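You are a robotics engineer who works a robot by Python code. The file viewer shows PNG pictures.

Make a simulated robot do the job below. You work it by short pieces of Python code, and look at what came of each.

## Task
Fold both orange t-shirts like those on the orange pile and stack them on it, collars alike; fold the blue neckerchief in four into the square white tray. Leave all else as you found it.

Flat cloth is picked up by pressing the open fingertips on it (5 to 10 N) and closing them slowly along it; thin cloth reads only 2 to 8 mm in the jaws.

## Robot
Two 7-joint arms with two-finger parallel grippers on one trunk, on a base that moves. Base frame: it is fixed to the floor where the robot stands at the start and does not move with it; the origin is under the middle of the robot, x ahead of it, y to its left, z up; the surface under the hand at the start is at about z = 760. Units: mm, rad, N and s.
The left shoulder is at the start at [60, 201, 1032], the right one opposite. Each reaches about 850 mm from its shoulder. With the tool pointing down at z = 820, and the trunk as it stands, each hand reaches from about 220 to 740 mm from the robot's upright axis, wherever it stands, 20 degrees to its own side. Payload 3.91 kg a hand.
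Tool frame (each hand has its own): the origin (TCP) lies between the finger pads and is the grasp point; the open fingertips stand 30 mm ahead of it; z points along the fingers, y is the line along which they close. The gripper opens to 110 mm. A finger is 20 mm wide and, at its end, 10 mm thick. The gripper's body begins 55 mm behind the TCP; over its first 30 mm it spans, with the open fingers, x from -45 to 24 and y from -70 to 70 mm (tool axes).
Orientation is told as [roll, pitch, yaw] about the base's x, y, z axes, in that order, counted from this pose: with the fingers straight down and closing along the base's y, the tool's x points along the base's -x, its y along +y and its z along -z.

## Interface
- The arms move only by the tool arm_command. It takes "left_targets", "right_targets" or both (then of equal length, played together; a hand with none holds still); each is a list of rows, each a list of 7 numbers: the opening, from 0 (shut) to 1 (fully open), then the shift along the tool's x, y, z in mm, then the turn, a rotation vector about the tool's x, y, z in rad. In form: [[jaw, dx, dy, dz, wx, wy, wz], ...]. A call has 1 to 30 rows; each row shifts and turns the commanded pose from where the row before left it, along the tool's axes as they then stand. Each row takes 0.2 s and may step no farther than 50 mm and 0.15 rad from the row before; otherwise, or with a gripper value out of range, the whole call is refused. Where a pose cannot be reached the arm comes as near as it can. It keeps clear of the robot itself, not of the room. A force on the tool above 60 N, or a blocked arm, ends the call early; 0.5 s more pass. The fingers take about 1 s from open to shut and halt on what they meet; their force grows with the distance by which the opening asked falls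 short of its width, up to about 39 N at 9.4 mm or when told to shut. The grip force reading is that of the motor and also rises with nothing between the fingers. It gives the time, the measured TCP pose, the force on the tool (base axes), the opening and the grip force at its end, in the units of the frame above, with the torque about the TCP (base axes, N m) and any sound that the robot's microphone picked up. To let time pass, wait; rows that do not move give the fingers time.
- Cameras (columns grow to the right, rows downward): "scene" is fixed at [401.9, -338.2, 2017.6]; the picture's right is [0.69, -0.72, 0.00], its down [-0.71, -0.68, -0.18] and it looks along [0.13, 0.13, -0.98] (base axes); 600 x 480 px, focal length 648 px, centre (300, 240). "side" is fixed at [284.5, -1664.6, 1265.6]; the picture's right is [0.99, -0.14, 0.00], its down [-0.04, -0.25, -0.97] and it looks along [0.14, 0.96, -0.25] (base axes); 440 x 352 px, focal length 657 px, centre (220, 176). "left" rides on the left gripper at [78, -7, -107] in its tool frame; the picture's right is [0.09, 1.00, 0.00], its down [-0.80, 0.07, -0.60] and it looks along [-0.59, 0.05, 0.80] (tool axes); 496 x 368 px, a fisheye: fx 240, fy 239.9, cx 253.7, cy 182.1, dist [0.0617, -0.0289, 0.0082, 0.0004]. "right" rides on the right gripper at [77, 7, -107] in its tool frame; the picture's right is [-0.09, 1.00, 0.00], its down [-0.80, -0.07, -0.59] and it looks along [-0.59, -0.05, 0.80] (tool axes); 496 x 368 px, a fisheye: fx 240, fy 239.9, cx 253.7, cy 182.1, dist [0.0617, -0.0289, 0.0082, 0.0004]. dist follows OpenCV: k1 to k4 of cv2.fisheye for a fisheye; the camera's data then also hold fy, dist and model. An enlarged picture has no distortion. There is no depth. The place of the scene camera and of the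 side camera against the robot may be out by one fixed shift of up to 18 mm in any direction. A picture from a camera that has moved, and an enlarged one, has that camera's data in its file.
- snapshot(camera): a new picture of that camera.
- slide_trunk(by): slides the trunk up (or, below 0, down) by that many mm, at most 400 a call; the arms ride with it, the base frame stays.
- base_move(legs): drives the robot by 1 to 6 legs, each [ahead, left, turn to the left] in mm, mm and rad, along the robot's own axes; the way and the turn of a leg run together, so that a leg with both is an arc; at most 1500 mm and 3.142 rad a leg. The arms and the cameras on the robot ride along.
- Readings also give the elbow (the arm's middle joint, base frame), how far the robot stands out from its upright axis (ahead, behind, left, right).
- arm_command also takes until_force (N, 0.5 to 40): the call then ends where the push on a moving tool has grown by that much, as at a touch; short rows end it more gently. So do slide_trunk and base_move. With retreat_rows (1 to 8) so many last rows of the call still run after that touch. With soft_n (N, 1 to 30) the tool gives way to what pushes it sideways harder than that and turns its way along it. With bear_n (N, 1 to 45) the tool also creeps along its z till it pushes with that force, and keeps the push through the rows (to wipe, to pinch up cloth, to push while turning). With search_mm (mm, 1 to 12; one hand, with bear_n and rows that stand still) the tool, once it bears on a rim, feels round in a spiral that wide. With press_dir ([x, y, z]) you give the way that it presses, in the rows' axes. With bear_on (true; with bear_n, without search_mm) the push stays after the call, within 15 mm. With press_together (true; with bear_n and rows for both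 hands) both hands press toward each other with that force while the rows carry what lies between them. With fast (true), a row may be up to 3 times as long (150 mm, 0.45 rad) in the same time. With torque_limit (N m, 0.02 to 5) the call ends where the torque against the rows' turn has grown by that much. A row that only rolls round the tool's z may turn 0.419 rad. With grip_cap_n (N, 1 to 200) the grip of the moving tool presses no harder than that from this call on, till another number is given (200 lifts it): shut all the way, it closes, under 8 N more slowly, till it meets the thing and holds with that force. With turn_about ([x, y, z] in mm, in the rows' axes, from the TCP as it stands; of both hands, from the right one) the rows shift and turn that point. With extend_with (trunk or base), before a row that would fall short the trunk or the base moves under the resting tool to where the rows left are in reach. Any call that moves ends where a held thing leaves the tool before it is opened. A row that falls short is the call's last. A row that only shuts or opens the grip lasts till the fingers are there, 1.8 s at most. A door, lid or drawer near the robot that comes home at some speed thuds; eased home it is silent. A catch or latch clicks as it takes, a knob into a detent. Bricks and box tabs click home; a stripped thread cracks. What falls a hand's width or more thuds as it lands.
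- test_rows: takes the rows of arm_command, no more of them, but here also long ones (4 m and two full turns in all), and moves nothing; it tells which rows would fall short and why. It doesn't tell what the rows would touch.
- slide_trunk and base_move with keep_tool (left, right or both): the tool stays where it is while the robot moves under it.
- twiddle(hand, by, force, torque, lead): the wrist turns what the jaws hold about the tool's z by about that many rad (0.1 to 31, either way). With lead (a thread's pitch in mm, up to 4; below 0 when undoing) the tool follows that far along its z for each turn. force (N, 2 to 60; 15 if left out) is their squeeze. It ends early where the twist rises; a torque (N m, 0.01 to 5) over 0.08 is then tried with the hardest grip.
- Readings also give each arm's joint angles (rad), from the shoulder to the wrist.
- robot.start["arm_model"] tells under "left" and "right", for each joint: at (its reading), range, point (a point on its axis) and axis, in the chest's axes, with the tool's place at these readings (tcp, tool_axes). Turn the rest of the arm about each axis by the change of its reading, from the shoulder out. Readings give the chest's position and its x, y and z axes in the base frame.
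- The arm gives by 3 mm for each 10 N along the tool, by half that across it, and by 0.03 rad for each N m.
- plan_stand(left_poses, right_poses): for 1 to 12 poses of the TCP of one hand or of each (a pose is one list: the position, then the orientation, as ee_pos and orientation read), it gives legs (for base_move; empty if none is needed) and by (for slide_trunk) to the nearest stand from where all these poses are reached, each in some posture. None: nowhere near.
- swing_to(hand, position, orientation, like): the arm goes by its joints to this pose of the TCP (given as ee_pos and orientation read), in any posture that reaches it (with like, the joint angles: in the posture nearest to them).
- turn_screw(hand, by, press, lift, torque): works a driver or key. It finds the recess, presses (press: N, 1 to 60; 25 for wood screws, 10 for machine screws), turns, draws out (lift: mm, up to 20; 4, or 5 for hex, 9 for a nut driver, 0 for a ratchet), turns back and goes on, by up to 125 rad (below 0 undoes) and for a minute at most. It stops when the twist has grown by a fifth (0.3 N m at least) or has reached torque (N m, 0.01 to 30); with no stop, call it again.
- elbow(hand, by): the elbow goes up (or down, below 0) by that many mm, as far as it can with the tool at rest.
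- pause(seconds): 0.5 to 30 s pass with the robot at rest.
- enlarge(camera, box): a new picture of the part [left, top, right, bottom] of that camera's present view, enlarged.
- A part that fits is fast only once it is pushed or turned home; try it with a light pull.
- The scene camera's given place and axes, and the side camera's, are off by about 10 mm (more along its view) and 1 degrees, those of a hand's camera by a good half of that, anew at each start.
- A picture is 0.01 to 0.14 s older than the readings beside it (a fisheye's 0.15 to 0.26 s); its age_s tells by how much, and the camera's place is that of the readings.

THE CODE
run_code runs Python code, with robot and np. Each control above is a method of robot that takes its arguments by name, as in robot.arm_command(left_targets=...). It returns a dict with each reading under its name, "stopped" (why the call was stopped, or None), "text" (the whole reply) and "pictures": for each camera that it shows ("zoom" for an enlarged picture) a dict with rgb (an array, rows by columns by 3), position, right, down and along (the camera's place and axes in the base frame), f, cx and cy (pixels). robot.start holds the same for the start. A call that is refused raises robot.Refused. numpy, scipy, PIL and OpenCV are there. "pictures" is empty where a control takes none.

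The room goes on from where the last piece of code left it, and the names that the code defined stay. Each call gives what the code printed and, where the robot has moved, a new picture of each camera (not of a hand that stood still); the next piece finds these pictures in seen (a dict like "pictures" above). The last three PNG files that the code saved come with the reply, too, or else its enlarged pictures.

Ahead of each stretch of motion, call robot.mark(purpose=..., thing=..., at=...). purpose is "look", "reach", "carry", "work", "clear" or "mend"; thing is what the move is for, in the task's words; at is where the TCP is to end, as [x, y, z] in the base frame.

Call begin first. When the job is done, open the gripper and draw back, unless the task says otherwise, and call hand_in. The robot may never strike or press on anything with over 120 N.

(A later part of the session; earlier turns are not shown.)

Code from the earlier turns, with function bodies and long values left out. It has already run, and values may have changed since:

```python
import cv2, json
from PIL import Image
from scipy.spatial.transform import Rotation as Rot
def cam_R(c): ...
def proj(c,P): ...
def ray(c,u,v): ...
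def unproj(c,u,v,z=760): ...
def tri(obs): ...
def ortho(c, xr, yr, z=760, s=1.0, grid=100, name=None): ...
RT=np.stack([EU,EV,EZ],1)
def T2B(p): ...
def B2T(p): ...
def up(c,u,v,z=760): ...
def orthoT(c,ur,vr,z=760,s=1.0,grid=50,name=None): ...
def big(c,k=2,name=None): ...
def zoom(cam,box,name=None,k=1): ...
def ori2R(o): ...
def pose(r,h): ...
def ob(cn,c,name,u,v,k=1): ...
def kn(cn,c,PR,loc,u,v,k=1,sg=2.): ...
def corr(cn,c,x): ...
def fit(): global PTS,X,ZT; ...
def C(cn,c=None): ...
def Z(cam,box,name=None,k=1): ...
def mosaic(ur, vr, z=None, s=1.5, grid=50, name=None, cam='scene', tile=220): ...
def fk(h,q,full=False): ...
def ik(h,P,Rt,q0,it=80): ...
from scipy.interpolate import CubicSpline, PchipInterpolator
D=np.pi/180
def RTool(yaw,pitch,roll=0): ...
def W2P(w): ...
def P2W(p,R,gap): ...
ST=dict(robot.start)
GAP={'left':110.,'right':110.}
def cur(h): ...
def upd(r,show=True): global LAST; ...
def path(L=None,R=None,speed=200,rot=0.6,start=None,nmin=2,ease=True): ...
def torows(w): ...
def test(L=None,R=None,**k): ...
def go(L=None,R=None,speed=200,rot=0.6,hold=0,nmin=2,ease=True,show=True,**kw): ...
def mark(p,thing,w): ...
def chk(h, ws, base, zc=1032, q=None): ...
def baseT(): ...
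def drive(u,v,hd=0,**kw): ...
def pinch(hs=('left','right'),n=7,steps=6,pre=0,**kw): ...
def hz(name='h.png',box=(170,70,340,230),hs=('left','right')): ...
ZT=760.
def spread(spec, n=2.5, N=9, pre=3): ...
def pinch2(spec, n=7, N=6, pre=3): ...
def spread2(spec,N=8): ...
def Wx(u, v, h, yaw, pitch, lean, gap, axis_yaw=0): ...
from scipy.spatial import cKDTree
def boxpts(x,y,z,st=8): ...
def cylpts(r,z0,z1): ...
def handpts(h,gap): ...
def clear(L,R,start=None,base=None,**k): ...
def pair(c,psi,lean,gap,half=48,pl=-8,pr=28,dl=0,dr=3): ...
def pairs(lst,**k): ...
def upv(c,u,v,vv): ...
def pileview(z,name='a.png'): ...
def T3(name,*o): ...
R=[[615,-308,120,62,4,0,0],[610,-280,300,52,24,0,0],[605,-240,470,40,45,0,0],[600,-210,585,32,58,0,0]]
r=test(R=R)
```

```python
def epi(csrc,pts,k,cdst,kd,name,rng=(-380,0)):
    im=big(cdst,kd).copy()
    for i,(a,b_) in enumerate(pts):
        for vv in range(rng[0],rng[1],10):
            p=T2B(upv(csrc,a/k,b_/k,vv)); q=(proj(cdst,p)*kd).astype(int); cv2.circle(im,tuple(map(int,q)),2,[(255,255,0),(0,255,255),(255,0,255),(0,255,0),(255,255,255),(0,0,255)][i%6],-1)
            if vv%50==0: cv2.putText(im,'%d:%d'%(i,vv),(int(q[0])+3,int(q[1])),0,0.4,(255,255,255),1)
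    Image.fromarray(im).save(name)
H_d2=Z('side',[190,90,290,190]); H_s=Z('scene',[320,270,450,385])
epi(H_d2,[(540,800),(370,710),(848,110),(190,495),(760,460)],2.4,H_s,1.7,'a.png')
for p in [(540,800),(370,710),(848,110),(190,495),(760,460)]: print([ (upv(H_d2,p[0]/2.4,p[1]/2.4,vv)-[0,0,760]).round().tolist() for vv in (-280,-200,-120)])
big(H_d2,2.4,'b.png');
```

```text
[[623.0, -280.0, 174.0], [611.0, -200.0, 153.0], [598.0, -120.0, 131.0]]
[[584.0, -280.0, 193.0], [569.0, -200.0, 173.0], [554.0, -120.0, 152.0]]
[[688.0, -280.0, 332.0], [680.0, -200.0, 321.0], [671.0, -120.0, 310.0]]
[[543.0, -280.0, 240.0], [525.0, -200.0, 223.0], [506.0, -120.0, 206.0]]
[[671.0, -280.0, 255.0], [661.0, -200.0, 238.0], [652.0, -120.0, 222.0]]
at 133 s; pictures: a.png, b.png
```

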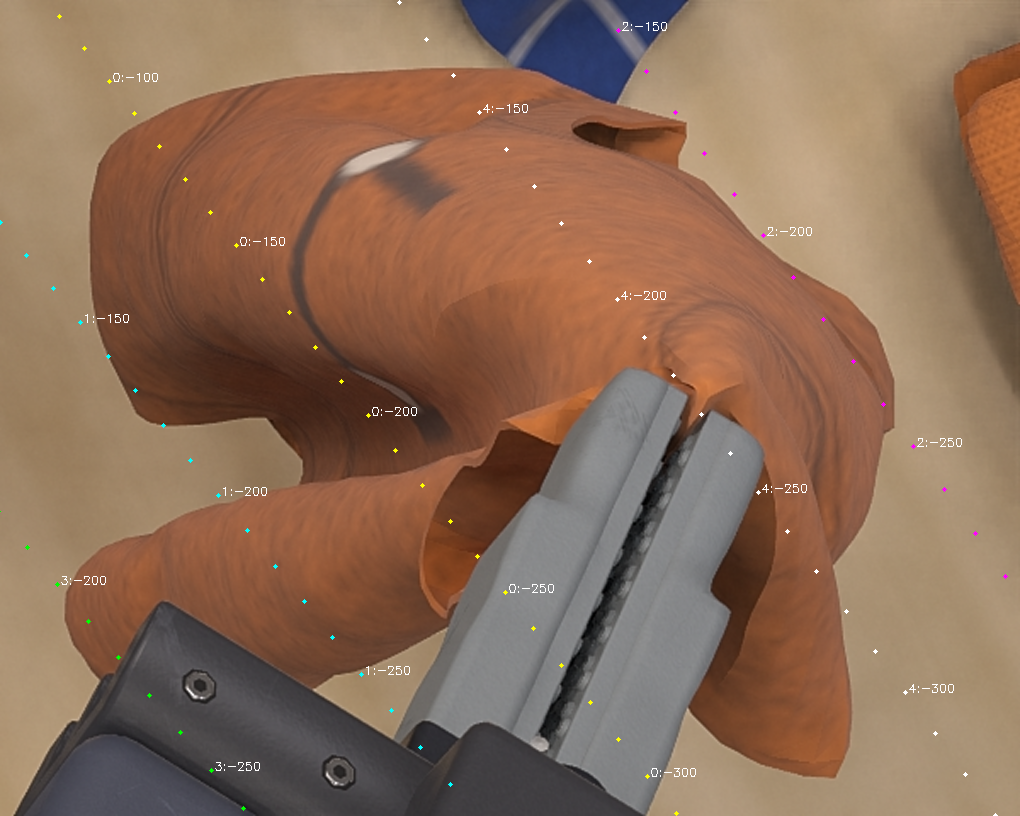

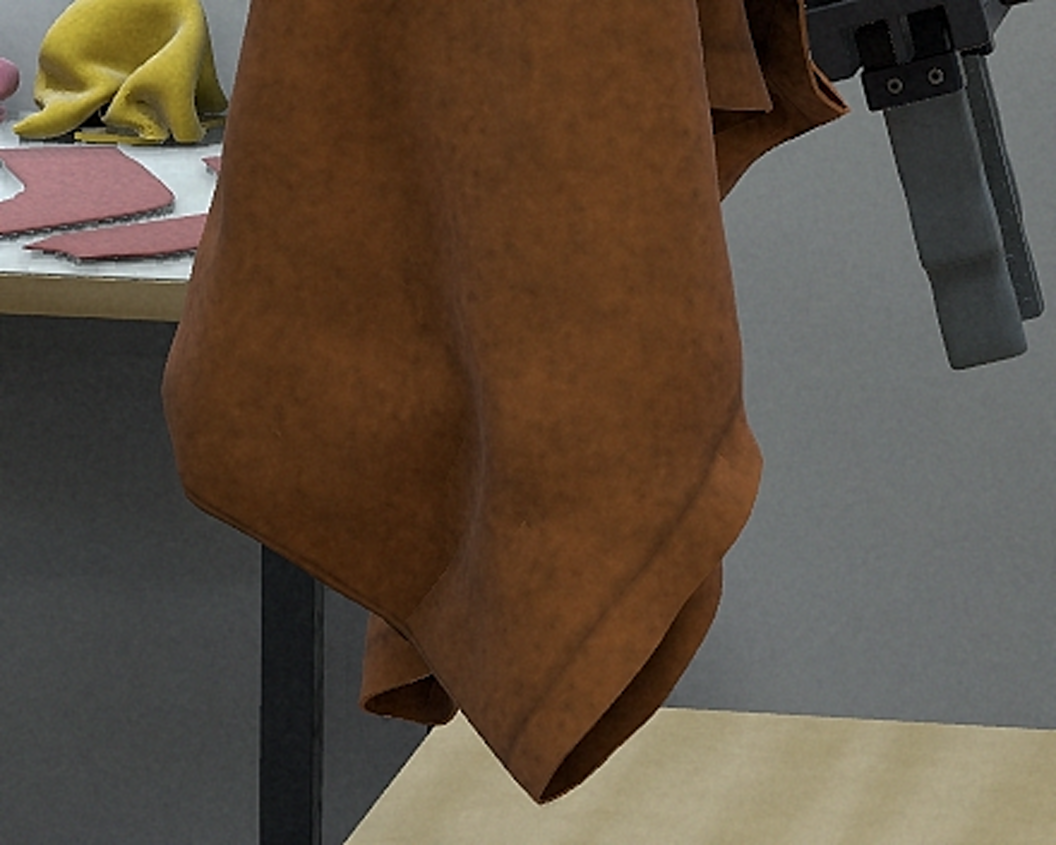

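```python
def PW(w): # table-frame pose (tip, R, gap) from a w
    return (np.array(w[:3],float),RT.T@RTool(*w[3:6]),w[6])
def PZ(tip,z,x,gap):
    z=np.array(z,float);z/=np.linalg.norm(z);x=np.array(x,float);x-=z*(x@z);x/=np.linalg.norm(x)
    return (np.array(tip,float),np.stack([x,np.cross(z,x),z],1),gap)
def dirv(hd,el): return np.array([np.cos(hd*D)*np.cos(el*D),np.sin(hd*D)*np.cos(el*D),np.sin(el*D)])
def curP(h):
    p,R_=pose(ST,h); return (B2T(p+30*R_[:,2])-[0,0,ZT],RT.T@R_,GAP[h])
def PB(P): R_=RT@P[1]; return T2B(P[0]+[0,0,ZT])-30*R_[:,2],R_
def pathP(L=None,R=None,speed=200,rot=0.6,nmin=2,start=None):
    ws={h:[(start or {}).get(h,curP(h))]+[x if isinstance(x,tuple) else PW(x) for x in w] for h,w in (('left',L),('right',R)) if w is not None}
    n=len(next(iter(ws.values()))); seg=np.zeros(n-1); V={}
    for h,w in ws.items():
        q=np.array([Rot.from_matrix(x[1]).as_quat() for x in w])
        for i in range(1,n):
            if q[i]@q[i-1]<0: q[i]*=-1
        V[h]=np.c_[[x[0] for x in w],q,[x[2] for x in w]]; d=np.diff(V[h],axis=0)
        seg=np.maximum(seg,np.maximum(np.maximum(np.linalg.norm(d[:,:3],axis=1)/speed,2*np.linalg.norm(d[:,3:7],axis=1)/rot),np.abs(d[:,7])/200))
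    t=np.r_[0,np.cumsum(np.maximum(seg,0.05))]; f={h:PchipInterpolator(t,v) for h,v in V.items()}
    ev=lambda h,s:[(x[:3],Rot.from_quat(x[3:7]).as_matrix(),x[7]) for x in f[h](s)]
    s=np.linspace(0,t[-1],300); cost=np.zeros(299)
    for h in f:
        w=ev(h,s); PP=[PB(x) for x in w]; dp=np.linalg.norm(np.diff([p for p,_ in PP],axis=0),axis=1); dr=np.array([Rot.from_matrix(PP[i][1].T@PP[i+1][1]).magnitude() for i in range(299)])
        cost=np.maximum(cost,np.maximum(np.maximum(dp/speed,dr/rot),np.abs(np.diff([x[2] for x in w]))/200))
    c=np.r_[0,np.cumsum(cost+1e-7)]; N=max(nmin,int(np.ceil(c[-1]/0.2))+1); wt=np.ones(N)
    if N>2: wt[0]=wt[-1]=0.5
    si=np.interp(np.r_[0,np.cumsum(wt)]/wt.sum()*c[-1],c,s)
    return {h:ev(h,si) for h in f}
def rowsP(w):
    PP=[PB(x) for x in w]
    return [[float(np.clip(w[i][2]/110,0,1))]+list(map(float,PP[i-1][1].T@(PP[i][0]-PP[i-1][0])))+list(map(float,Rot.from_matrix(PP[i-1][1].T@PP[i][1]).as_rotvec())) for i in range(1,len(w))]
def testP(L=None,R=None,**k):
    P=pathP(L,R,**k); n=len(next(iter(P.values())))
    if n>31: idx=np.unique(np.round(np.linspace(0,n-1,31)).astype(int)); P={h:[w[i] for i in idx] for h,w in P.items()}
    r=robot.test_rows(**{h+'_targets':rowsP(w) for h,w in P.items()}); print(n-1,'rows:',r['text']); return 'every row' in r['text']
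def goP(L=None,R=None,speed=200,rot=0.6,hold=0,nmin=2,show=True,**kw):
    P=pathP(L,R,speed,rot,nmin); rows={h:rowsP(w)+[[float(np.clip(w[-1][2]/110,0,1)),0,0,0,0,0,0]]*hold for h,w in P.items()}
    n=len(next(iter(rows.values()))); k=int(np.ceil(n/30)); m=int(np.ceil(n/k))
    for i in range(0,n,m):
        r=robot.arm_command(**{h+'_targets':x[i:i+m] for h,x in rows.items()},**kw)
        for h in rows: GAP[h]=rows[h][min(i+m,n)-1][0]*110
        upd(r,show and (i+m>=n or bool(r['stopped'])))
        if r['stopped']: break
    return r
def markP(p,thing,P): robot.mark(purpose=p,thing=thing,at=[float(a) for a in PB(P if isinstance(P,tuple) else PW(P))[0]])
def simP(L=None,R=None,base=None,start=None,q0=None,zc=None,verbose=True,**k):
    P=pathP(L,R,start=start,**k); b=baseT() if base is None else base; Rb=RT@Rot.from_euler('z',b[2]*D).as_matrix(); o=T2B([b[0],b[1],zc or ST['chest position'][2]])
    q=dict(q0) if q0 else {h:np.array(ST[h+'_joint angles']) for h in ('left','right')}; out=[]
    for i in range(len(next(iter(P.values())))):
        pts={};fa={};er=[];low=1e9;wall=0
        for h in ('left','right'):
            w=P[h][i] if h in P else (start or {}).get(h,curP(h)); p,R_=PB(w); pts[h]=handpts(h,w[2])@R_.T+p
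            q[h],e1,e2=ik(h,Rb.T@(p-o),Rb.T@R_,q[h]); er.append(e1+300*e2); J=fk(h,q[h],True)[2]@Rb.T+o
            fa[h]=np.vstack([np.linspace(J[3],J[5],20),np.linspace(J[1],J[3],20)]); t=B2T(pts[h]); low=min(low,t[-1100:,2].min()-ZT,fa[h][:20,2].min()-ZT-50); wall=max(wall,t[:,0].max())
        d=cKDTree(pts['left']).query(pts['right'])[0].min()
        d2=min(cKDTree(pts['left']).query(fa['right'])[0].min()-45,cKDTree(pts['right']).query(fa['left'])[0].min()-45,cKDTree(fa['left']).query(fa['right'])[0].min()-95)
        out.append([d,d2,er[0],er[1],low,wall])
    out=np.array(out)
    if verbose: print('hands %.0f arms %.0f errL %.0f errR %.0f low %.0f maxu %.0f'%(out[:,0].min(),out[:,1].min(),out[:,2].max(),out[:,3].max(),out[:,4].min(),out[:,5].max()),'qL',q['left'].round(2),'qR',q['right'].round(2))
    return q,out
def moved(b1):
    b0=baseT(); Rz=Rot.from_euler('z',(b1[2]-b0[2])*D).as_matrix(); o0=np.r_[b0[:2],0];o1=np.r_[b1[:2],0]
    return {h:(Rz@(curP(h)[0]-o0)+o1,Rz@curP(h)[1],GAP[h]) for h in ('left','right')}
B1=(228,185,0); s1=moved(B1); print(s1['left'][0],s1['right'][0])
for hd in (250,265,280):
  for yr,pr in ((90,62),(100,70)):
    z=dirv(hd,10); cpos=np.array([640,70,175])
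    L=[[690,300,230,35,-10,0,50],[680,270,200,70,-50,0,50],PZ(cpos-120*z,z,(0,0,1),50),PZ(cpos,z,(0,0,1),50)]
    R=[[615,40,592,55,60,0,0],[630,55,600,75,61,0,0],[640,60,603,yr,pr,0,0],[640,60,603,yr,pr,0,0]]
    print(hd,yr,pr,end=' '); simP(L,R,base=B1,start=s1)
```

```text
[684.82186357 330.80772896 229.76019038] [608.98046021  87.92298349 584.89616529]
250 90 62 hands 198 arms 216 errL 0 errR 0 low 60 maxu 820 qL [0.07 1.22 0.25 1.55 1.11 1.35 0.57] qR [-0.43  0.23 -0.51  0.93  0.91  1.9  -1.28]
250 100 70 hands 198 arms 216 errL 0 errR 0 low 60 maxu 820 qL [0.07 1.22 0.25 1.55 1.11 1.35 0.57] qR [-0.12  0.31 -0.17  0.9   1.01  1.98 -1.34]
265 90 62 hands 198 arms 216 errL 0 errR 0 low 60 maxu 811 qL [0.15 1.16 0.3  1.79 1.35 1.16 0.29] qR [-0.43  0.23 -0.51  0.93  0.91  1.9  -1.28]
265 100 70 hands 198 arms 216 errL 0 errR 0 low 60 maxu 811 qL [0.15 1.16 0.3  1.79 1.35 1.16 0.29] qR [-0.12  0.31 -0.17  0.9   1.01  1.98 -1.34]
280 90 62 hands 198 arms 216 errL 0 errR 0 low 61 maxu 815 qL [ 0.22  1.17  0.38  1.99  1.69  1.06 -0.09] qR [-0.42  0.23 -0.51  0.93  0.91  1.9  -1.28]
280 100 70 hands 198 arms 216 errL 0 errR 0 low 61 maxu 815 qL [ 0.22  1.17  0.38  1.99  1.69  1.06 -0.09] qR [-0.12  0.31 -0.17  0.9   1.01  1.98 -1.34]
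at 133 s; pictures: none, as the robot has not moved
```

```python
robot.mark(purpose='carry',thing='crumpled orange t-shirt',at=[float(a) for a in PB(s1['right'])[0]])
drive(228,183,0)
z=dirv(268,5); cpos=np.array([645,70,175])
L=[[690,320,232,35,-10,0,50],[675,280,205,70,-50,0,50],PZ(cpos-135*z,z,(0,0,1),50)]
R=[[622,72,592,55,60,0,0],[634,64,600,76,61,0,0],[640,60,603,90,62,0,0]]
if testP(L,R):
    markP('reach','crumpled orange t-shirt: lowest hem corner',PZ(cpos,z,(0,0,1),50))
    goP(L,R,rot=0.7,hold=3)
    G_d=Z('side',[190,20,330,200],'c.png',2.4); G_l=Z('left',(110,0,400,220),'a.png',2)
```

```text
t 134.5 stopped None base [273.4, 92.4, -0.333] chest z 1031.5
  left [683.8 327.9 229.5   6.   16.    0.2] gap 51.0 F [ 0.2 -0.   0.3] grip 0.0 q [-0.49  0.29 -0.17  1.88 -0.52  0.9   0.7 ]
  right [608.   85.3 584.8  37.1  58.    0.9] gap 2.0 F [ 0.6  0.1 -0.3] grip 38.7 q [-0.48 -0.26  0.14  1.53 -0.13  1.06 -0.15]
baseT [228.1 176.8   0. ]
22 rows: every row is in reach
t 140.4 stopped None base [273.4, 92.3, -0.333] chest z 1031.5
  left [ 649.6  205.8  163.   -91.8  -85.  -179.9] gap 51.0 F [ 0.1 -0.3  0. ] grip 0.1 q [0.34 0.97 0.11 1.83 1.15 1.35 0.37]
  right [640.1  60.6 603.4  89.9  61.9  -0.2] gap 2.0 F [ 0.3  0.2 -0.8] grip 38.6 q [-0.37  0.21 -0.4   0.95  0.86  1.86 -1.26]
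   ["left joints allow a turn about the tool's z of: [4.887, -2.618]", "right joints allow a turn about the tool's z of: [4.363, -1.745]"]
at 141 s; pictures: scene, right, left, side, c.png, a.png
```

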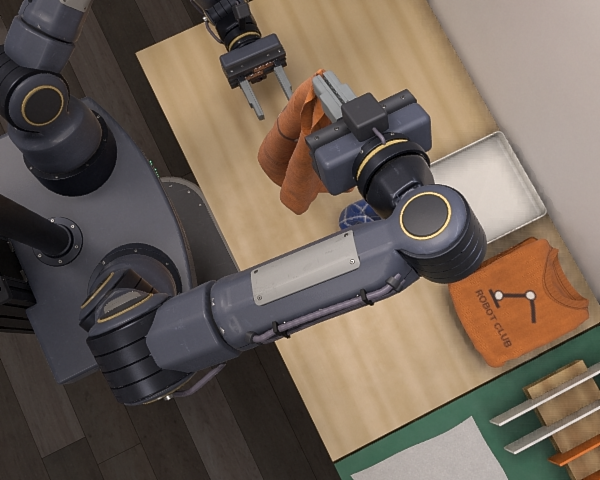

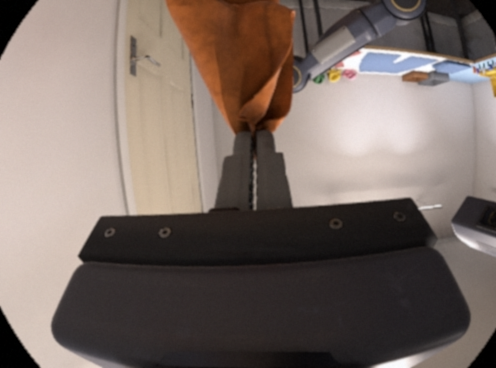

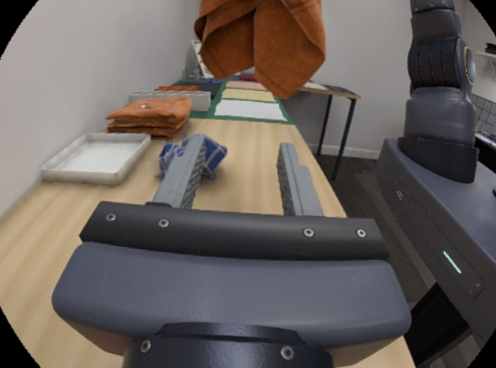

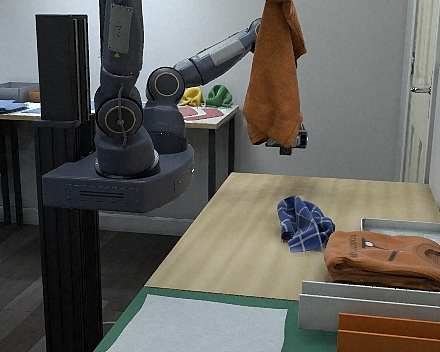

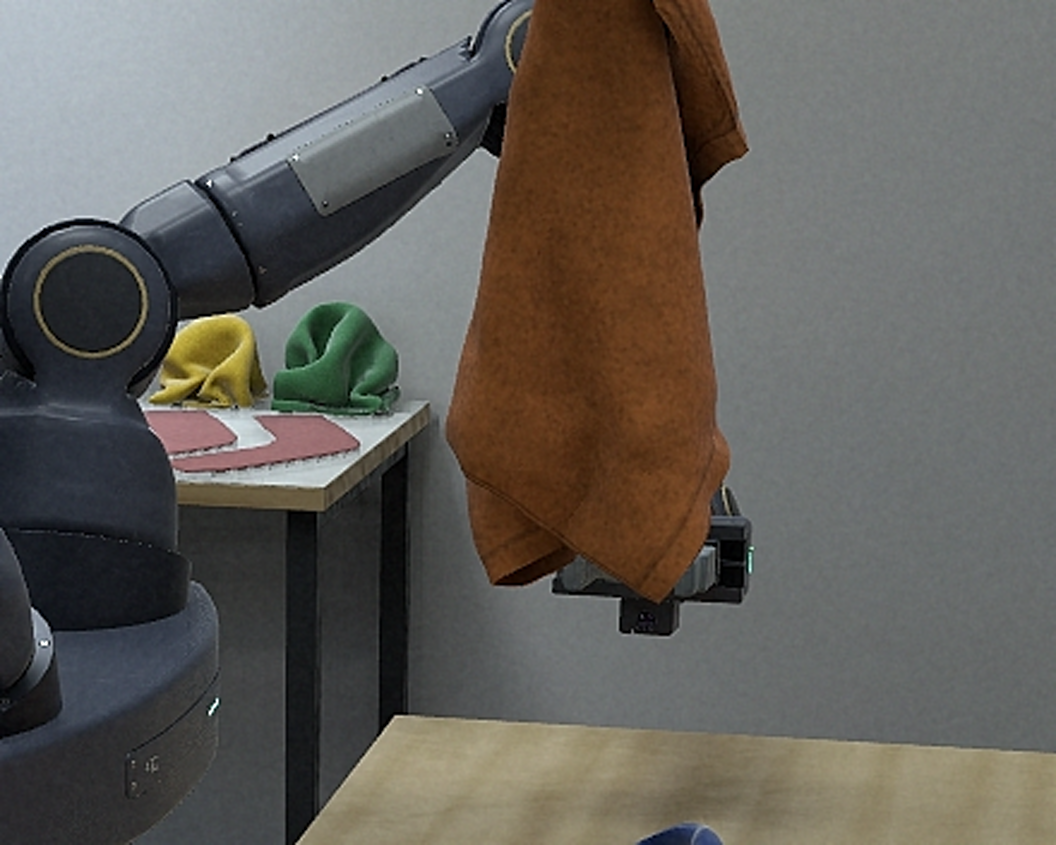

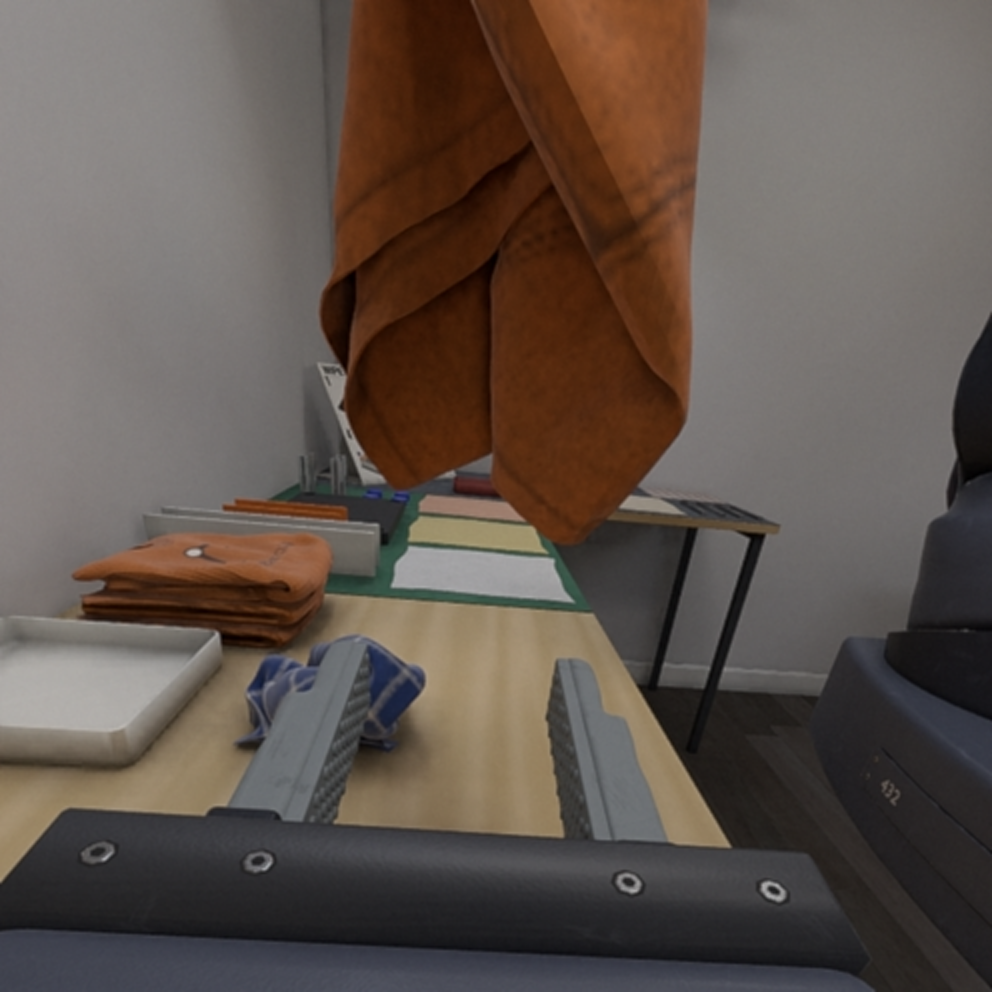

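```python
G_d=Z('side',[235,85,325,157],'c.png',2.4); G_l=Z('left',(180,0,340,120),'a.png',2); G_s=Z('scene',[240,60,360,230],'b.png',1.8)
print(ST['time'])
```

```text
140.4
at 141 s; pictures: c.png, a.png, b.png
```

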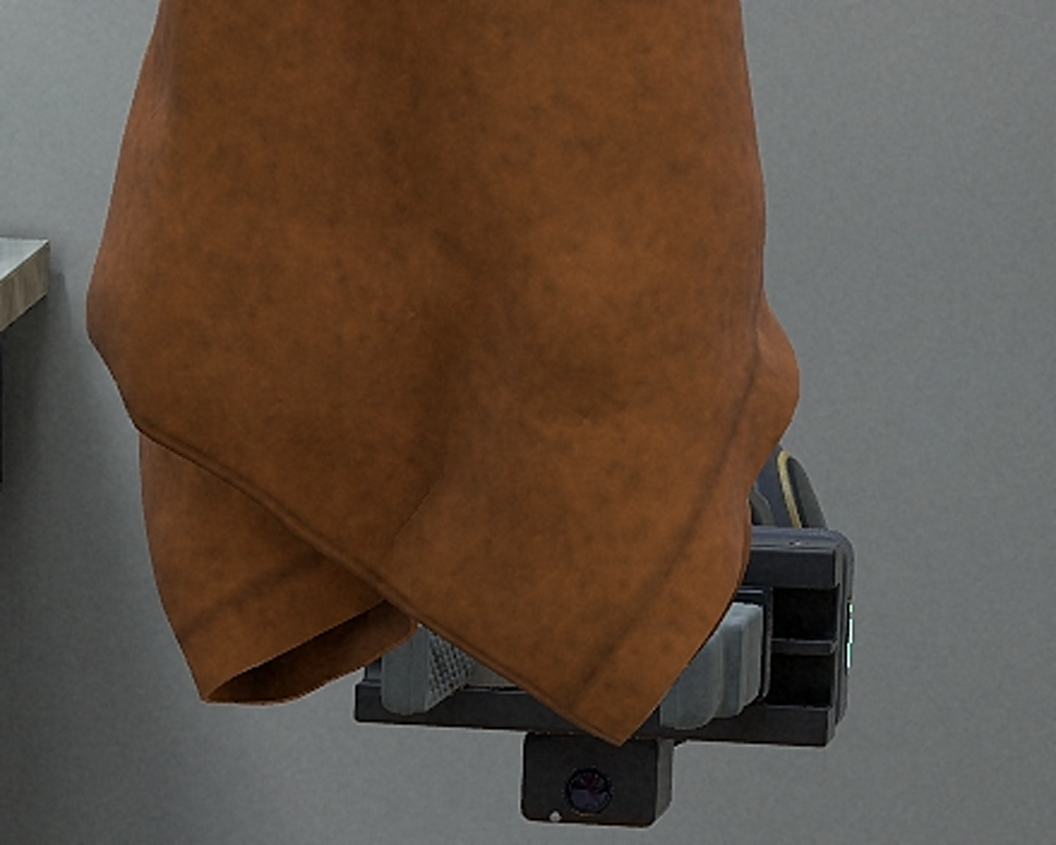

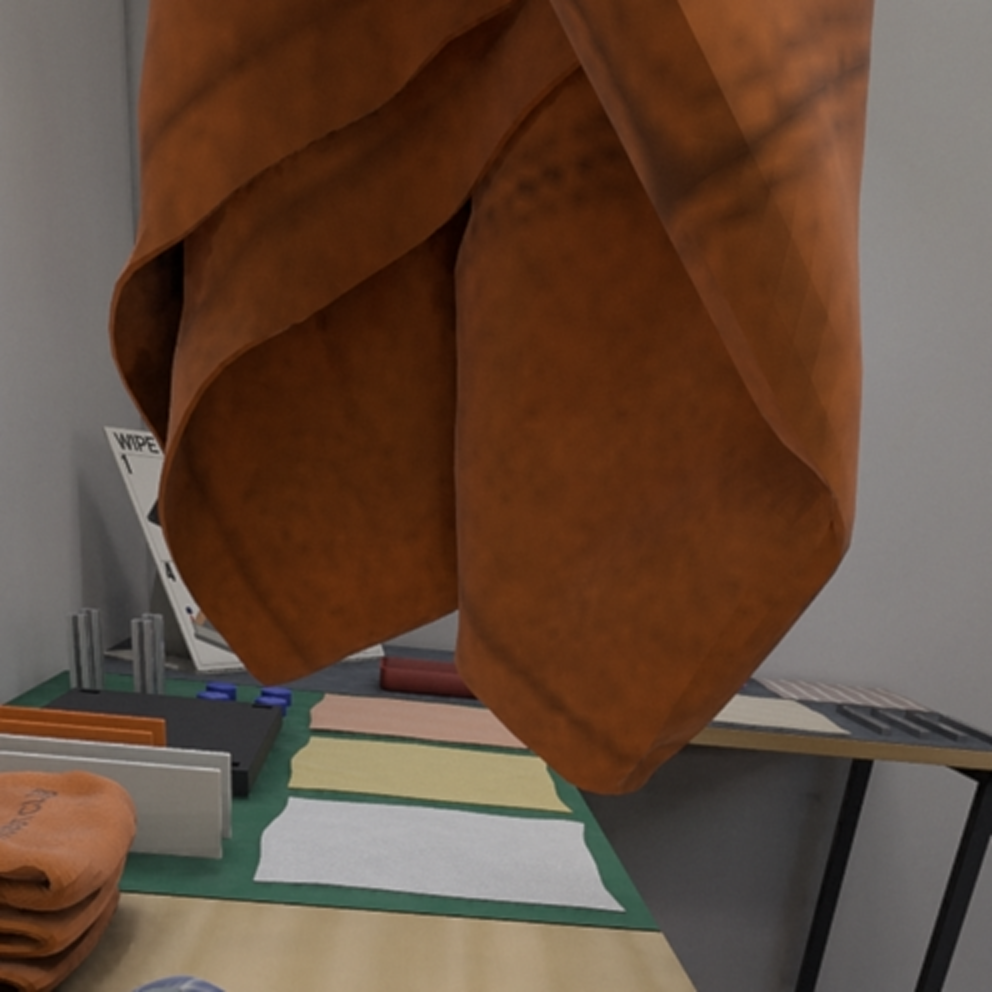

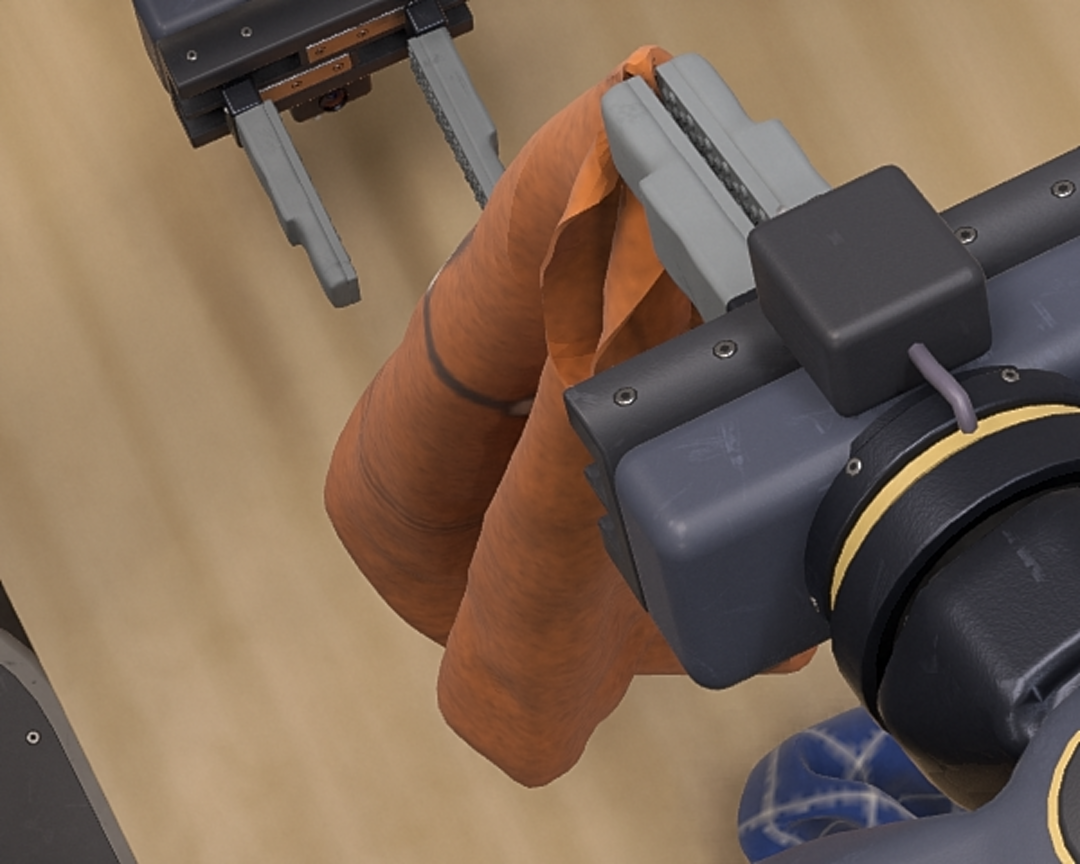

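```python
pc=T3('corner',(G_d,622,744,2.4),(G_l,272,686,2))
T3('corner+scene',(G_d,622,744,2.4),(G_l,272,686,2),(G_s,800,668,1.8))
T3('hem pt',(G_d,748,540,2.4),(G_l,162,510,2))
T3('hem bulge',(G_d,799,385,2.4),(G_l,112,330,2))
T3('sleeve',(G_d,205,700,2.4),(G_l,630,792,2))
T3('sleeve2',(G_d,412,630,2.4),(G_l,458,665,2))
T3('lobe',(G_d,135,428,2.4),(G_s,535,785,1.8))
T3('lobe2',(G_d,88,330,2.4),(G_s,440,705,1.8))
for vv in (-40,-20,0,20,40): print(vv,(upv(G_d,622/2.4,744/2.4,vv)-[0,0,760]).round(),(upv(G_l,136,343,vv)-[0,0,760]).round(), (proj(G_s,T2B(upv(G_d,622/2.4,744/2.4,vv)))*1.8).round(), 'seam',(upv(G_d,400/2.4,610/2.4,vv)-[0,0,760]).round(),(upv(G_l,229,305,vv)-[0,0,760]).round())
```

```text
corner [682.4  26.4 185. ] [0.2 0.2]
corner+scene [686.4  14.2 186. ] [3.1 4.2 6. ]
hem pt [704.2  52.  222.4] [0.2 0.2]
hem bulge [712.8  54.5 253.5] [0. 0.]
sleeve [593.9  76.9 177.8] [2.4 2.4]
sleeve2 [636.6  63.7 198.4] [0.6 0.6]
lobe [588.4   6.8 247.6] [1.4 1.4]
lobe2 [572.9  39.9 261.3] [0.7 0.7]
-40 [688. -40. 199.] [688. -40. 176.] [869. 809.] seam [646. -40. 223.] [632. -40. 201.]
-20 [687. -20. 195.] [686. -20. 178.] [835. 760.] seam [643. -20. 219.] [633. -20. 203.]
0 [685.   0. 191.] [684.   0. 181.] [801. 712.] seam [641.   0. 215.] [635.   0. 204.]
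20 [683.  20. 186.] [683.  20. 184.] [767. 665.] seam [639.  20. 211.] [636.  20. 206.]
40 [681.  40. 182.] [681.  40. 187.] [734. 618.] seam [636.  40. 207.] [637.  40. 207.]
at 141 s; pictures: none, as the robot has not moved
```

```python
def ikT(h,P,q0=None,base=None,zc=None,it=150):
    b=baseT() if base is None else base; Rb=RT@Rot.from_euler('z',b[2]*D).as_matrix(); o=T2B([b[0],b[1],zc or ST['chest position'][2]]); p,R_=PB(P)
    q,e1,e2=ik(h,Rb.T@(p-o),Rb.T@R_,ST[h+'_joint angles'] if q0 is None else q0,it); J=B2T(fk(h,q,True)[2]@Rb.T+o)-[0,0,ZT]
    return q,e1+300*e2,J
t_=np.array([.43,.53,.73]);s_=np.array([-.88,.05,.47]); off=np.array([682-640,24-60,185-603.])
res=[]
for uu in (540,580,620):
  for vv in (60,130,200,260):
    for dl in (0,15,30,45):
      okR=[pr for pr in (62,75,90) if ikT('right',PW([uu,vv,603,90+dl,pr,0,0]))[1]<3]
      if not okR: continue
      Rz=Rot.from_euler('z',dl*D).as_matrix(); c=np.array([uu,vv,603])+Rz@off
      for be in (-30,-15):
        for ex in (0,15,30):
          Rz2=Rot.from_euler('z',(dl+ex)*D).as_matrix(); d=Rz2@(s_*np.cos(be*D)+t_*np.sin(be*D))
          q,e,J=ikT('left',PZ(c,d,Rz2@t_,40))
          if e<3: res.append((uu,vv,dl,okR,be,ex,q.round(2),J[3].round(),J[5].round()))
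for x in res:
    if x[5]<=15: print(*x)
print(len(res))
```

```text
2. 345. 291.] [815. 167. 123.]
580 60 30 [75, 90] -30 0 [-0.09  1.34  0.29  1.09  0.75  1.68  0.45] [614. 377. 354.] [807. 209. 175.]
580 60 30 [75, 90] -30 15 [-0.02  1.21  0.27  1.39  0.9   1.41  0.29] [602. 415. 387.] [760. 248. 175.]
580 60 30 [75, 90] -15 0 [-0.09  1.54  0.37  0.88  0.78  1.91  0.51] [623. 354. 292.] [819. 181. 123.]
580 60 30 [75, 90] -15 15 [0.   1.4  0.34 1.2  0.89 1.64 0.33] [619. 400. 325.] [779. 224. 123.]
580 60 45 [90] -30 0 [0.01 1.19 0.26 1.4  0.89 1.43 0.29] [600. 425. 389.] [760. 263. 175.]
580 60 45 [90] -30 15 [0.07 1.09 0.27 1.66 1.1  1.2  0.08] [585. 454. 411.] [705. 288. 175.]
580 60 45 [90] -15 0 [0.03 1.38 0.33 1.21 0.87 1.66 0.32] [618. 410. 328.] [780. 239. 123.]
580 60 45 [90] -15 15 [0.1  1.28 0.32 1.48 1.04 1.43 0.1 ] [608. 444. 351.] [730. 270. 123.]
580 130 0 [62, 75, 90] -30 15 [-0.1   1.41  0.31  0.94  0.6   1.96  0.49] [618. 367. 336.] [830. 203. 175.]
580 130 15 [62, 75, 90] -30 0 [-0.06  1.42  0.36  0.92  0.55  1.98  0.52] [620. 378. 328.] [838. 215. 175.]
580 130 15 [62, 75, 90] -30 15 [0.01 1.26 0.27 1.2  0.7  1.72 0.39] [608. 417. 367.] [802. 266. 175.]
580 130 15 [62, 75, 90] -15 15 [0.01 1.45 0.34 1.02 0.73 1.94 0.45] [622. 397. 309.] [815. 237. 123.]
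580 130 30 [62, 75, 90] -30 0 [0.03 1.26 0.26 1.19 0.69 1.75 0.39] [607. 424. 367.] [807. 279. 175.]
580 130 30 [62, 75, 90] -30 15 [0.1  1.13 0.23 1.45 0.83 1.51 0.26] [590. 458. 397.] [760. 318. 175.]
580 130 30 [62, 75, 90] -15 0 [0.03 1.44 0.33 1.02 0.72 1.96 0.45] [621. 404. 309.] [819. 251. 123.]
580 130 30 [62, 75, 90] -15 15 [0.12 1.32 0.3  1.28 0.82 1.72 0.29] [611. 446. 337.] [779. 294. 123.]
580 130 45 [75, 90] -30 0 [0.13 1.12 0.23 1.45 0.82 1.53 0.26] [587. 466. 398.] [760. 333. 175.]
580 130 45 [75, 90] -30 15 [0.19 1.01 0.21 1.7  1.01 1.32 0.09] [567. 492. 421.] [705. 358. 175.]
580 130 45 [75, 90] -15 0 [0.15 1.31 0.29 1.29 0.81 1.75 0.29] [609. 454. 339.] [780. 308. 123.]
580 130 45 [75, 90] -15 15 [0.22 1.2  0.27 1.53 0.96 1.54 0.1 ] [594. 487. 362.] [730. 340. 123.]
580 200 0 [62, 75, 90] -30 15 [0.08 1.34 0.42 1.05 0.43 1.98 0.49] [614. 432. 335.] [830. 273. 175.]
580 200 15 [62, 75, 90] -30 0 [0.19 1.39 0.63 1.02 0.28 1.98 0.6 ] [613. 458. 306.] [838. 286. 175.]
580 200 15 [62, 75, 90] -30 15 [0.12 1.19 0.24 1.25 0.63 1.81 0.34] [598. 458. 377.] [802. 336. 175.]
580 200 15 [62, 75, 90] -15 15 [0.19 1.39 0.42 1.1  0.58 1.98 0.46] [613. 458. 307.] [815. 307. 123.]
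580 200 30 [62, 75, 90] -30 0 [0.14 1.19 0.23 1.24 0.62 1.85 0.34] [597. 464. 375.] [807. 349. 175.]
580 200 30 [62, 75, 90] -30 15 [0.22 1.07 0.2  1.47 0.76 1.63 0.24] [575. 495. 403.] [760. 388. 175.]
580 200 30 [62, 75, 90] -15 0 [0.26 1.41 0.52 1.09 0.5  1.98 0.52] [609. 477. 293.] [819. 321. 123.]
580 200 30 [62, 75, 90] -15 15 [0.24 1.25 0.27 1.31 0.76 1.83 0.27] [598. 486. 346.] [779. 364. 123.]
580 200 45 [75, 90] -30 0 [0.24 1.06 0.19 1.46 0.74 1.65 0.24] [572. 502. 404.] [760. 403. 175.]
580 200 45 [75, 90] -30 15 [0.31 0.95 0.16 1.69 0.91 1.46 0.1 ] [548. 525. 427.] [705. 429. 175.]
580 200 45 [75, 90] -15 0 [0.26 1.24 0.26 1.31 0.74 1.86 0.27] [595. 494. 347.] [780. 378. 123.]
580 200 45 [75, 90] -15 15 [0.34 1.14 0.23 1.53 0.87 1.66 0.11] [576. 523. 370.] [730. 410. 123.]
580 260 0 [62, 75, 90] -30 15 [0.43 1.48 1.   1.11 0.   1.98 0.8 ] [592. 522. 253.] [828. 334. 175.]
580 260 15 [62, 75, 90] -30 15 [0.21 1.14 0.21 1.26 0.57 1.91 0.31] [587. 489. 381.] [802. 396. 175.]
580 260 15 [62, 75, 90] -15 15 [0.45 1.45 0.76 1.13 0.3  1.98 0.65] [588. 531. 261.] [815. 367. 123.]
580 260 30 [62, 75, 90] -30 0 [0.23 1.15 0.2  1.24 0.56 1.94 0.31] [586. 494. 379.] [807. 409. 175.]
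580 260 30 [62, 75, 90] -30 15 [0.31 1.03 0.16 1.45 0.69 1.74 0.22] [562. 522. 405.] [760. 448. 175.]
580 260 30 [62, 75, 90] -15 0 [0.57 1.58 1.06 1.11 0.09 1.98 0.86] [571. 550. 206.] [819. 381. 123.]
580 260 30 [62, 75, 90] -15 15 [0.33 1.21 0.24 1.31 0.7  1.93 0.26] [585. 516. 349.] [779. 424. 123.]
580 260 45 [75, 90] -30 0 [0.33 1.02 0.16 1.43 0.67 1.77 0.22] [559. 528. 405.] [760. 463. 175.]
580 260 45 [75, 90] -30 15 [0.4  0.92 0.13 1.64 0.83 1.58 0.11] [533. 549. 429.] [705. 489. 175.]
580 260 45 [75, 90] -15 0 [0.35 1.2  0.23 1.29 0.68 1.96 0.26] [582. 523. 349.] [780. 439. 123.]
580 260 45 [75, 90] -15 15 [0.43 1.1  0.19 1.5  0.81 1.78 0.13] [560. 550. 372.] [730. 470. 123.]
620 60 15 [62, 75, 90] -30 15 [-0.13  1.45  0.29  0.84  0.77  1.78  0.55] [619. 353. 326.] [842. 196. 175.]
620 60 15 [62, 75, 90] -15 15 [-0.1   1.7   0.59  0.56  0.64  1.98  0.72] [620. 334. 243.] [855. 167. 123.]
620 60 30 [75, 90] -30 0 [-0.11  1.44  0.28  0.84  0.76  1.8   0.55] [619. 360. 326.] [847. 209. 175.]
620 60 30 [75, 90] -30 15 [-0.03  1.28  0.26  1.19  0.88  1.5   0.39] [609. 404. 367.] [799. 249. 175.]
620 60 30 [75, 90] -15 0 [-0.05  1.71  0.7   0.57  0.53  1.98  0.75] [621. 349. 234.] [859. 181. 123.]
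620 60 30 [75, 90] -15 15 [-0.02  1.48  0.34  0.97  0.9   1.73  0.44] [623. 385. 304.] [819. 224. 123.]
620 60 45 [90] -30 0 [-0.    1.26  0.26  1.21  0.87  1.52  0.38] [608. 413. 369.] [800. 263. 175.]
620 60 45 [90] -30 15 [0.06 1.14 0.26 1.49 1.06 1.26 0.19] [593. 445. 398.] [745. 288. 175.]
620 60 45 [90] -15 0 [0.01 1.46 0.33 0.99 0.89 1.75 0.43] [622. 395. 307.] [820. 239. 123.]
620 60 45 [90] -15 15 [0.09 1.33 0.32 1.3  1.02 1.49 0.21] [613. 434. 337.] [770. 270. 123.]
620 130 15 [62, 75, 90] -30 15 [-0.01  1.35  0.26  0.97  0.71  1.83  0.48] [616. 401. 342.] [842. 266. 175.]
620 130 15 [62, 75, 90] -15 15 [0.09 1.61 0.68 0.75 0.5  1.98 0.7 ] [623. 403. 249.] [855. 237. 123.]
620 130 30 [75, 90] -30 0 [0.01 1.35 0.26 0.96 0.7  1.86 0.48] [616. 408. 341.] [847. 279. 175.]
620 130 30 [75, 90] -30 15 [0.09 1.2  0.23 1.26 0.83 1.59 0.35] [600. 447. 378.] [800. 318. 175.]
620 130 30 [75, 90] -15 0 [0.15 1.65 0.84 0.74 0.35 1.98 0.77] [619. 419. 230.] [859. 251. 123.]
620 130 30 [75, 90] -15 15 [0.1  1.39 0.3  1.07 0.84 1.81 0.4 ] [617. 431. 317.] [819. 294. 123.]
620 130 45 [90] -30 0 [0.11 1.19 0.23 1.26 0.81 1.61 0.35] [598. 455. 379.] [800. 333. 175.]
620 130 45 [90] -30 15 [0.17 1.07 0.21 1.53 0.99 1.38 0.19] [578. 484. 407.] [745. 358. 175.]
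620 130 45 [90] -15 0 [0.12 1.38 0.3  1.08 0.83 1.83 0.4 ] [616. 440. 319.] [820. 308. 123.]
620 130 45 [90] -15 15 [0.2  1.26 0.28 1.35 0.96 1.6  0.21] [601. 476. 347.] [770. 340. 123.]
620 200 15 [62, 75, 90] -30 15 [0.1  1.28 0.24 1.03 0.65 1.92 0.43] [608. 443. 352.] [842. 336. 175.]
620 200 15 [62, 75, 90] -15 15 [ 0.37  1.74  1.24  0.86 -0.    1.98  0.96] [597. 475. 178.] [854. 307. 123.]
620 200 30 [62, 75, 90] -30 0 [0.12 1.28 0.23 1.01 0.64 1.95 0.43] [608. 448. 350.] [847. 349. 175.]
620 200 30 [62, 75, 90] -30 15 [0.2  1.14 0.2  1.28 0.76 1.7  0.33] [588. 484. 383.] [800. 388. 175.]
620 200 30 [62, 75, 90] -15 15 [0.21 1.33 0.27 1.11 0.78 1.91 0.38] [607. 472. 325.] [819. 364. 123.]
620 200 45 [90] -30 0 [0.22 1.14 0.2  1.27 0.75 1.73 0.33] [585. 491. 383.] [800. 403. 175.]
620 200 45 [90] -30 15 [0.29 1.01 0.17 1.52 0.9  1.5  0.19] [561. 517. 412.] [745. 428. 175.]
620 200 45 [90] -15 0 [0.23 1.32 0.27 1.1  0.77 1.94 0.38] [605. 479. 325.] [820. 378. 123.]
620 200 45 [90] -15 15 [0.31 1.2  0.24 1.35 0.89 1.72 0.22] [586. 512. 353.] [770. 410. 123.]
620 260 15 [62, 75, 90] -30 15 [0.24 1.25 0.33 1.04 0.52 1.98 0.45] [598. 488. 345.] [842. 396. 175.]
620 260 30 [62, 75, 90] -30 0 [0.33 1.28 0.49 1.01 0.41 1.98 0.53] [593. 511. 325.] [847. 409. 175.]
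620 260 30 [62, 75, 90] -30 15 [0.29 1.11 0.18 1.25 0.71 1.81 0.32] [576. 512. 383.] [800. 448. 175.]
620 260 30 [62, 75, 90] -15 15 [0.35 1.31 0.35 1.1  0.67 1.98 0.42] [592. 515. 317.] [819. 424. 123.]
620 260 45 [75, 90] -30 0 [0.31 1.11 0.17 1.24 0.69 1.84 0.31] [574. 518. 382.] [800. 463. 175.]
620 260 45 [75, 90] -30 15 [0.38 0.99 0.14 1.48 0.84 1.63 0.2 ] [548. 542. 411.] [745. 488. 175.]
620 260 45 [75, 90] -15 0 [0.41 1.32 0.44 1.08 0.6  1.98 0.46] [586. 532. 306.] [820. 439. 123.]
620 260 45 [75, 90] -15 15 [0.4  1.17 0.21 1.32 0.84 1.83 0.23] [572. 539. 354.] [770. 470. 123.]
232
at 141 s; pictures: none, as the robot has not moved
```

```python
z=dirv(232,8)
L=[PZ((690,245,166),dirv(250,6),(0,0,1),50),PZ((712,255,170),z,(0,0,1),50)]
R=[[608,100,603,106,68,0,0],[572,150,603,124,74,0,0]]
if testP(L,R):
    goP(L,R,speed=130,hold=4)
    G_d=Z('side',[205,70,325,166],'c.png',2.4); G_l=Z('left',(150,0,370,170),'a.png',2); G_s=Z('scene',[170,20,330,200],'b.png',1.8)
```

```text
7 rows: every row is in reach
t 142.8 stopped None base [273.4, 92.3, -0.333] chest z 1031.7
  left [ 712.3  254.5  170.1 -128.2  -82.1 -179.9] gap 51.0 F [ 0.  -0.4  0.1] grip 0.0 q [0.29 1.34 0.29 0.89 0.67 2.01 0.98]
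  right [572.1 150.1 603.6 124.8  74.   -0.4] gap 2.0 F [ 0.3  0.4 -1. ] grip 39.1 q [-0.25  0.37  0.06  1.    1.02  2.01 -1.37]
   ["left joints allow a turn about the tool's z of: [4.712, -1.92]", "right joints allow a turn about the tool's z of: [4.363, -1.571]"]
at 146 s; pictures: scene, right, left, side, c.png, a.png, b.png
```

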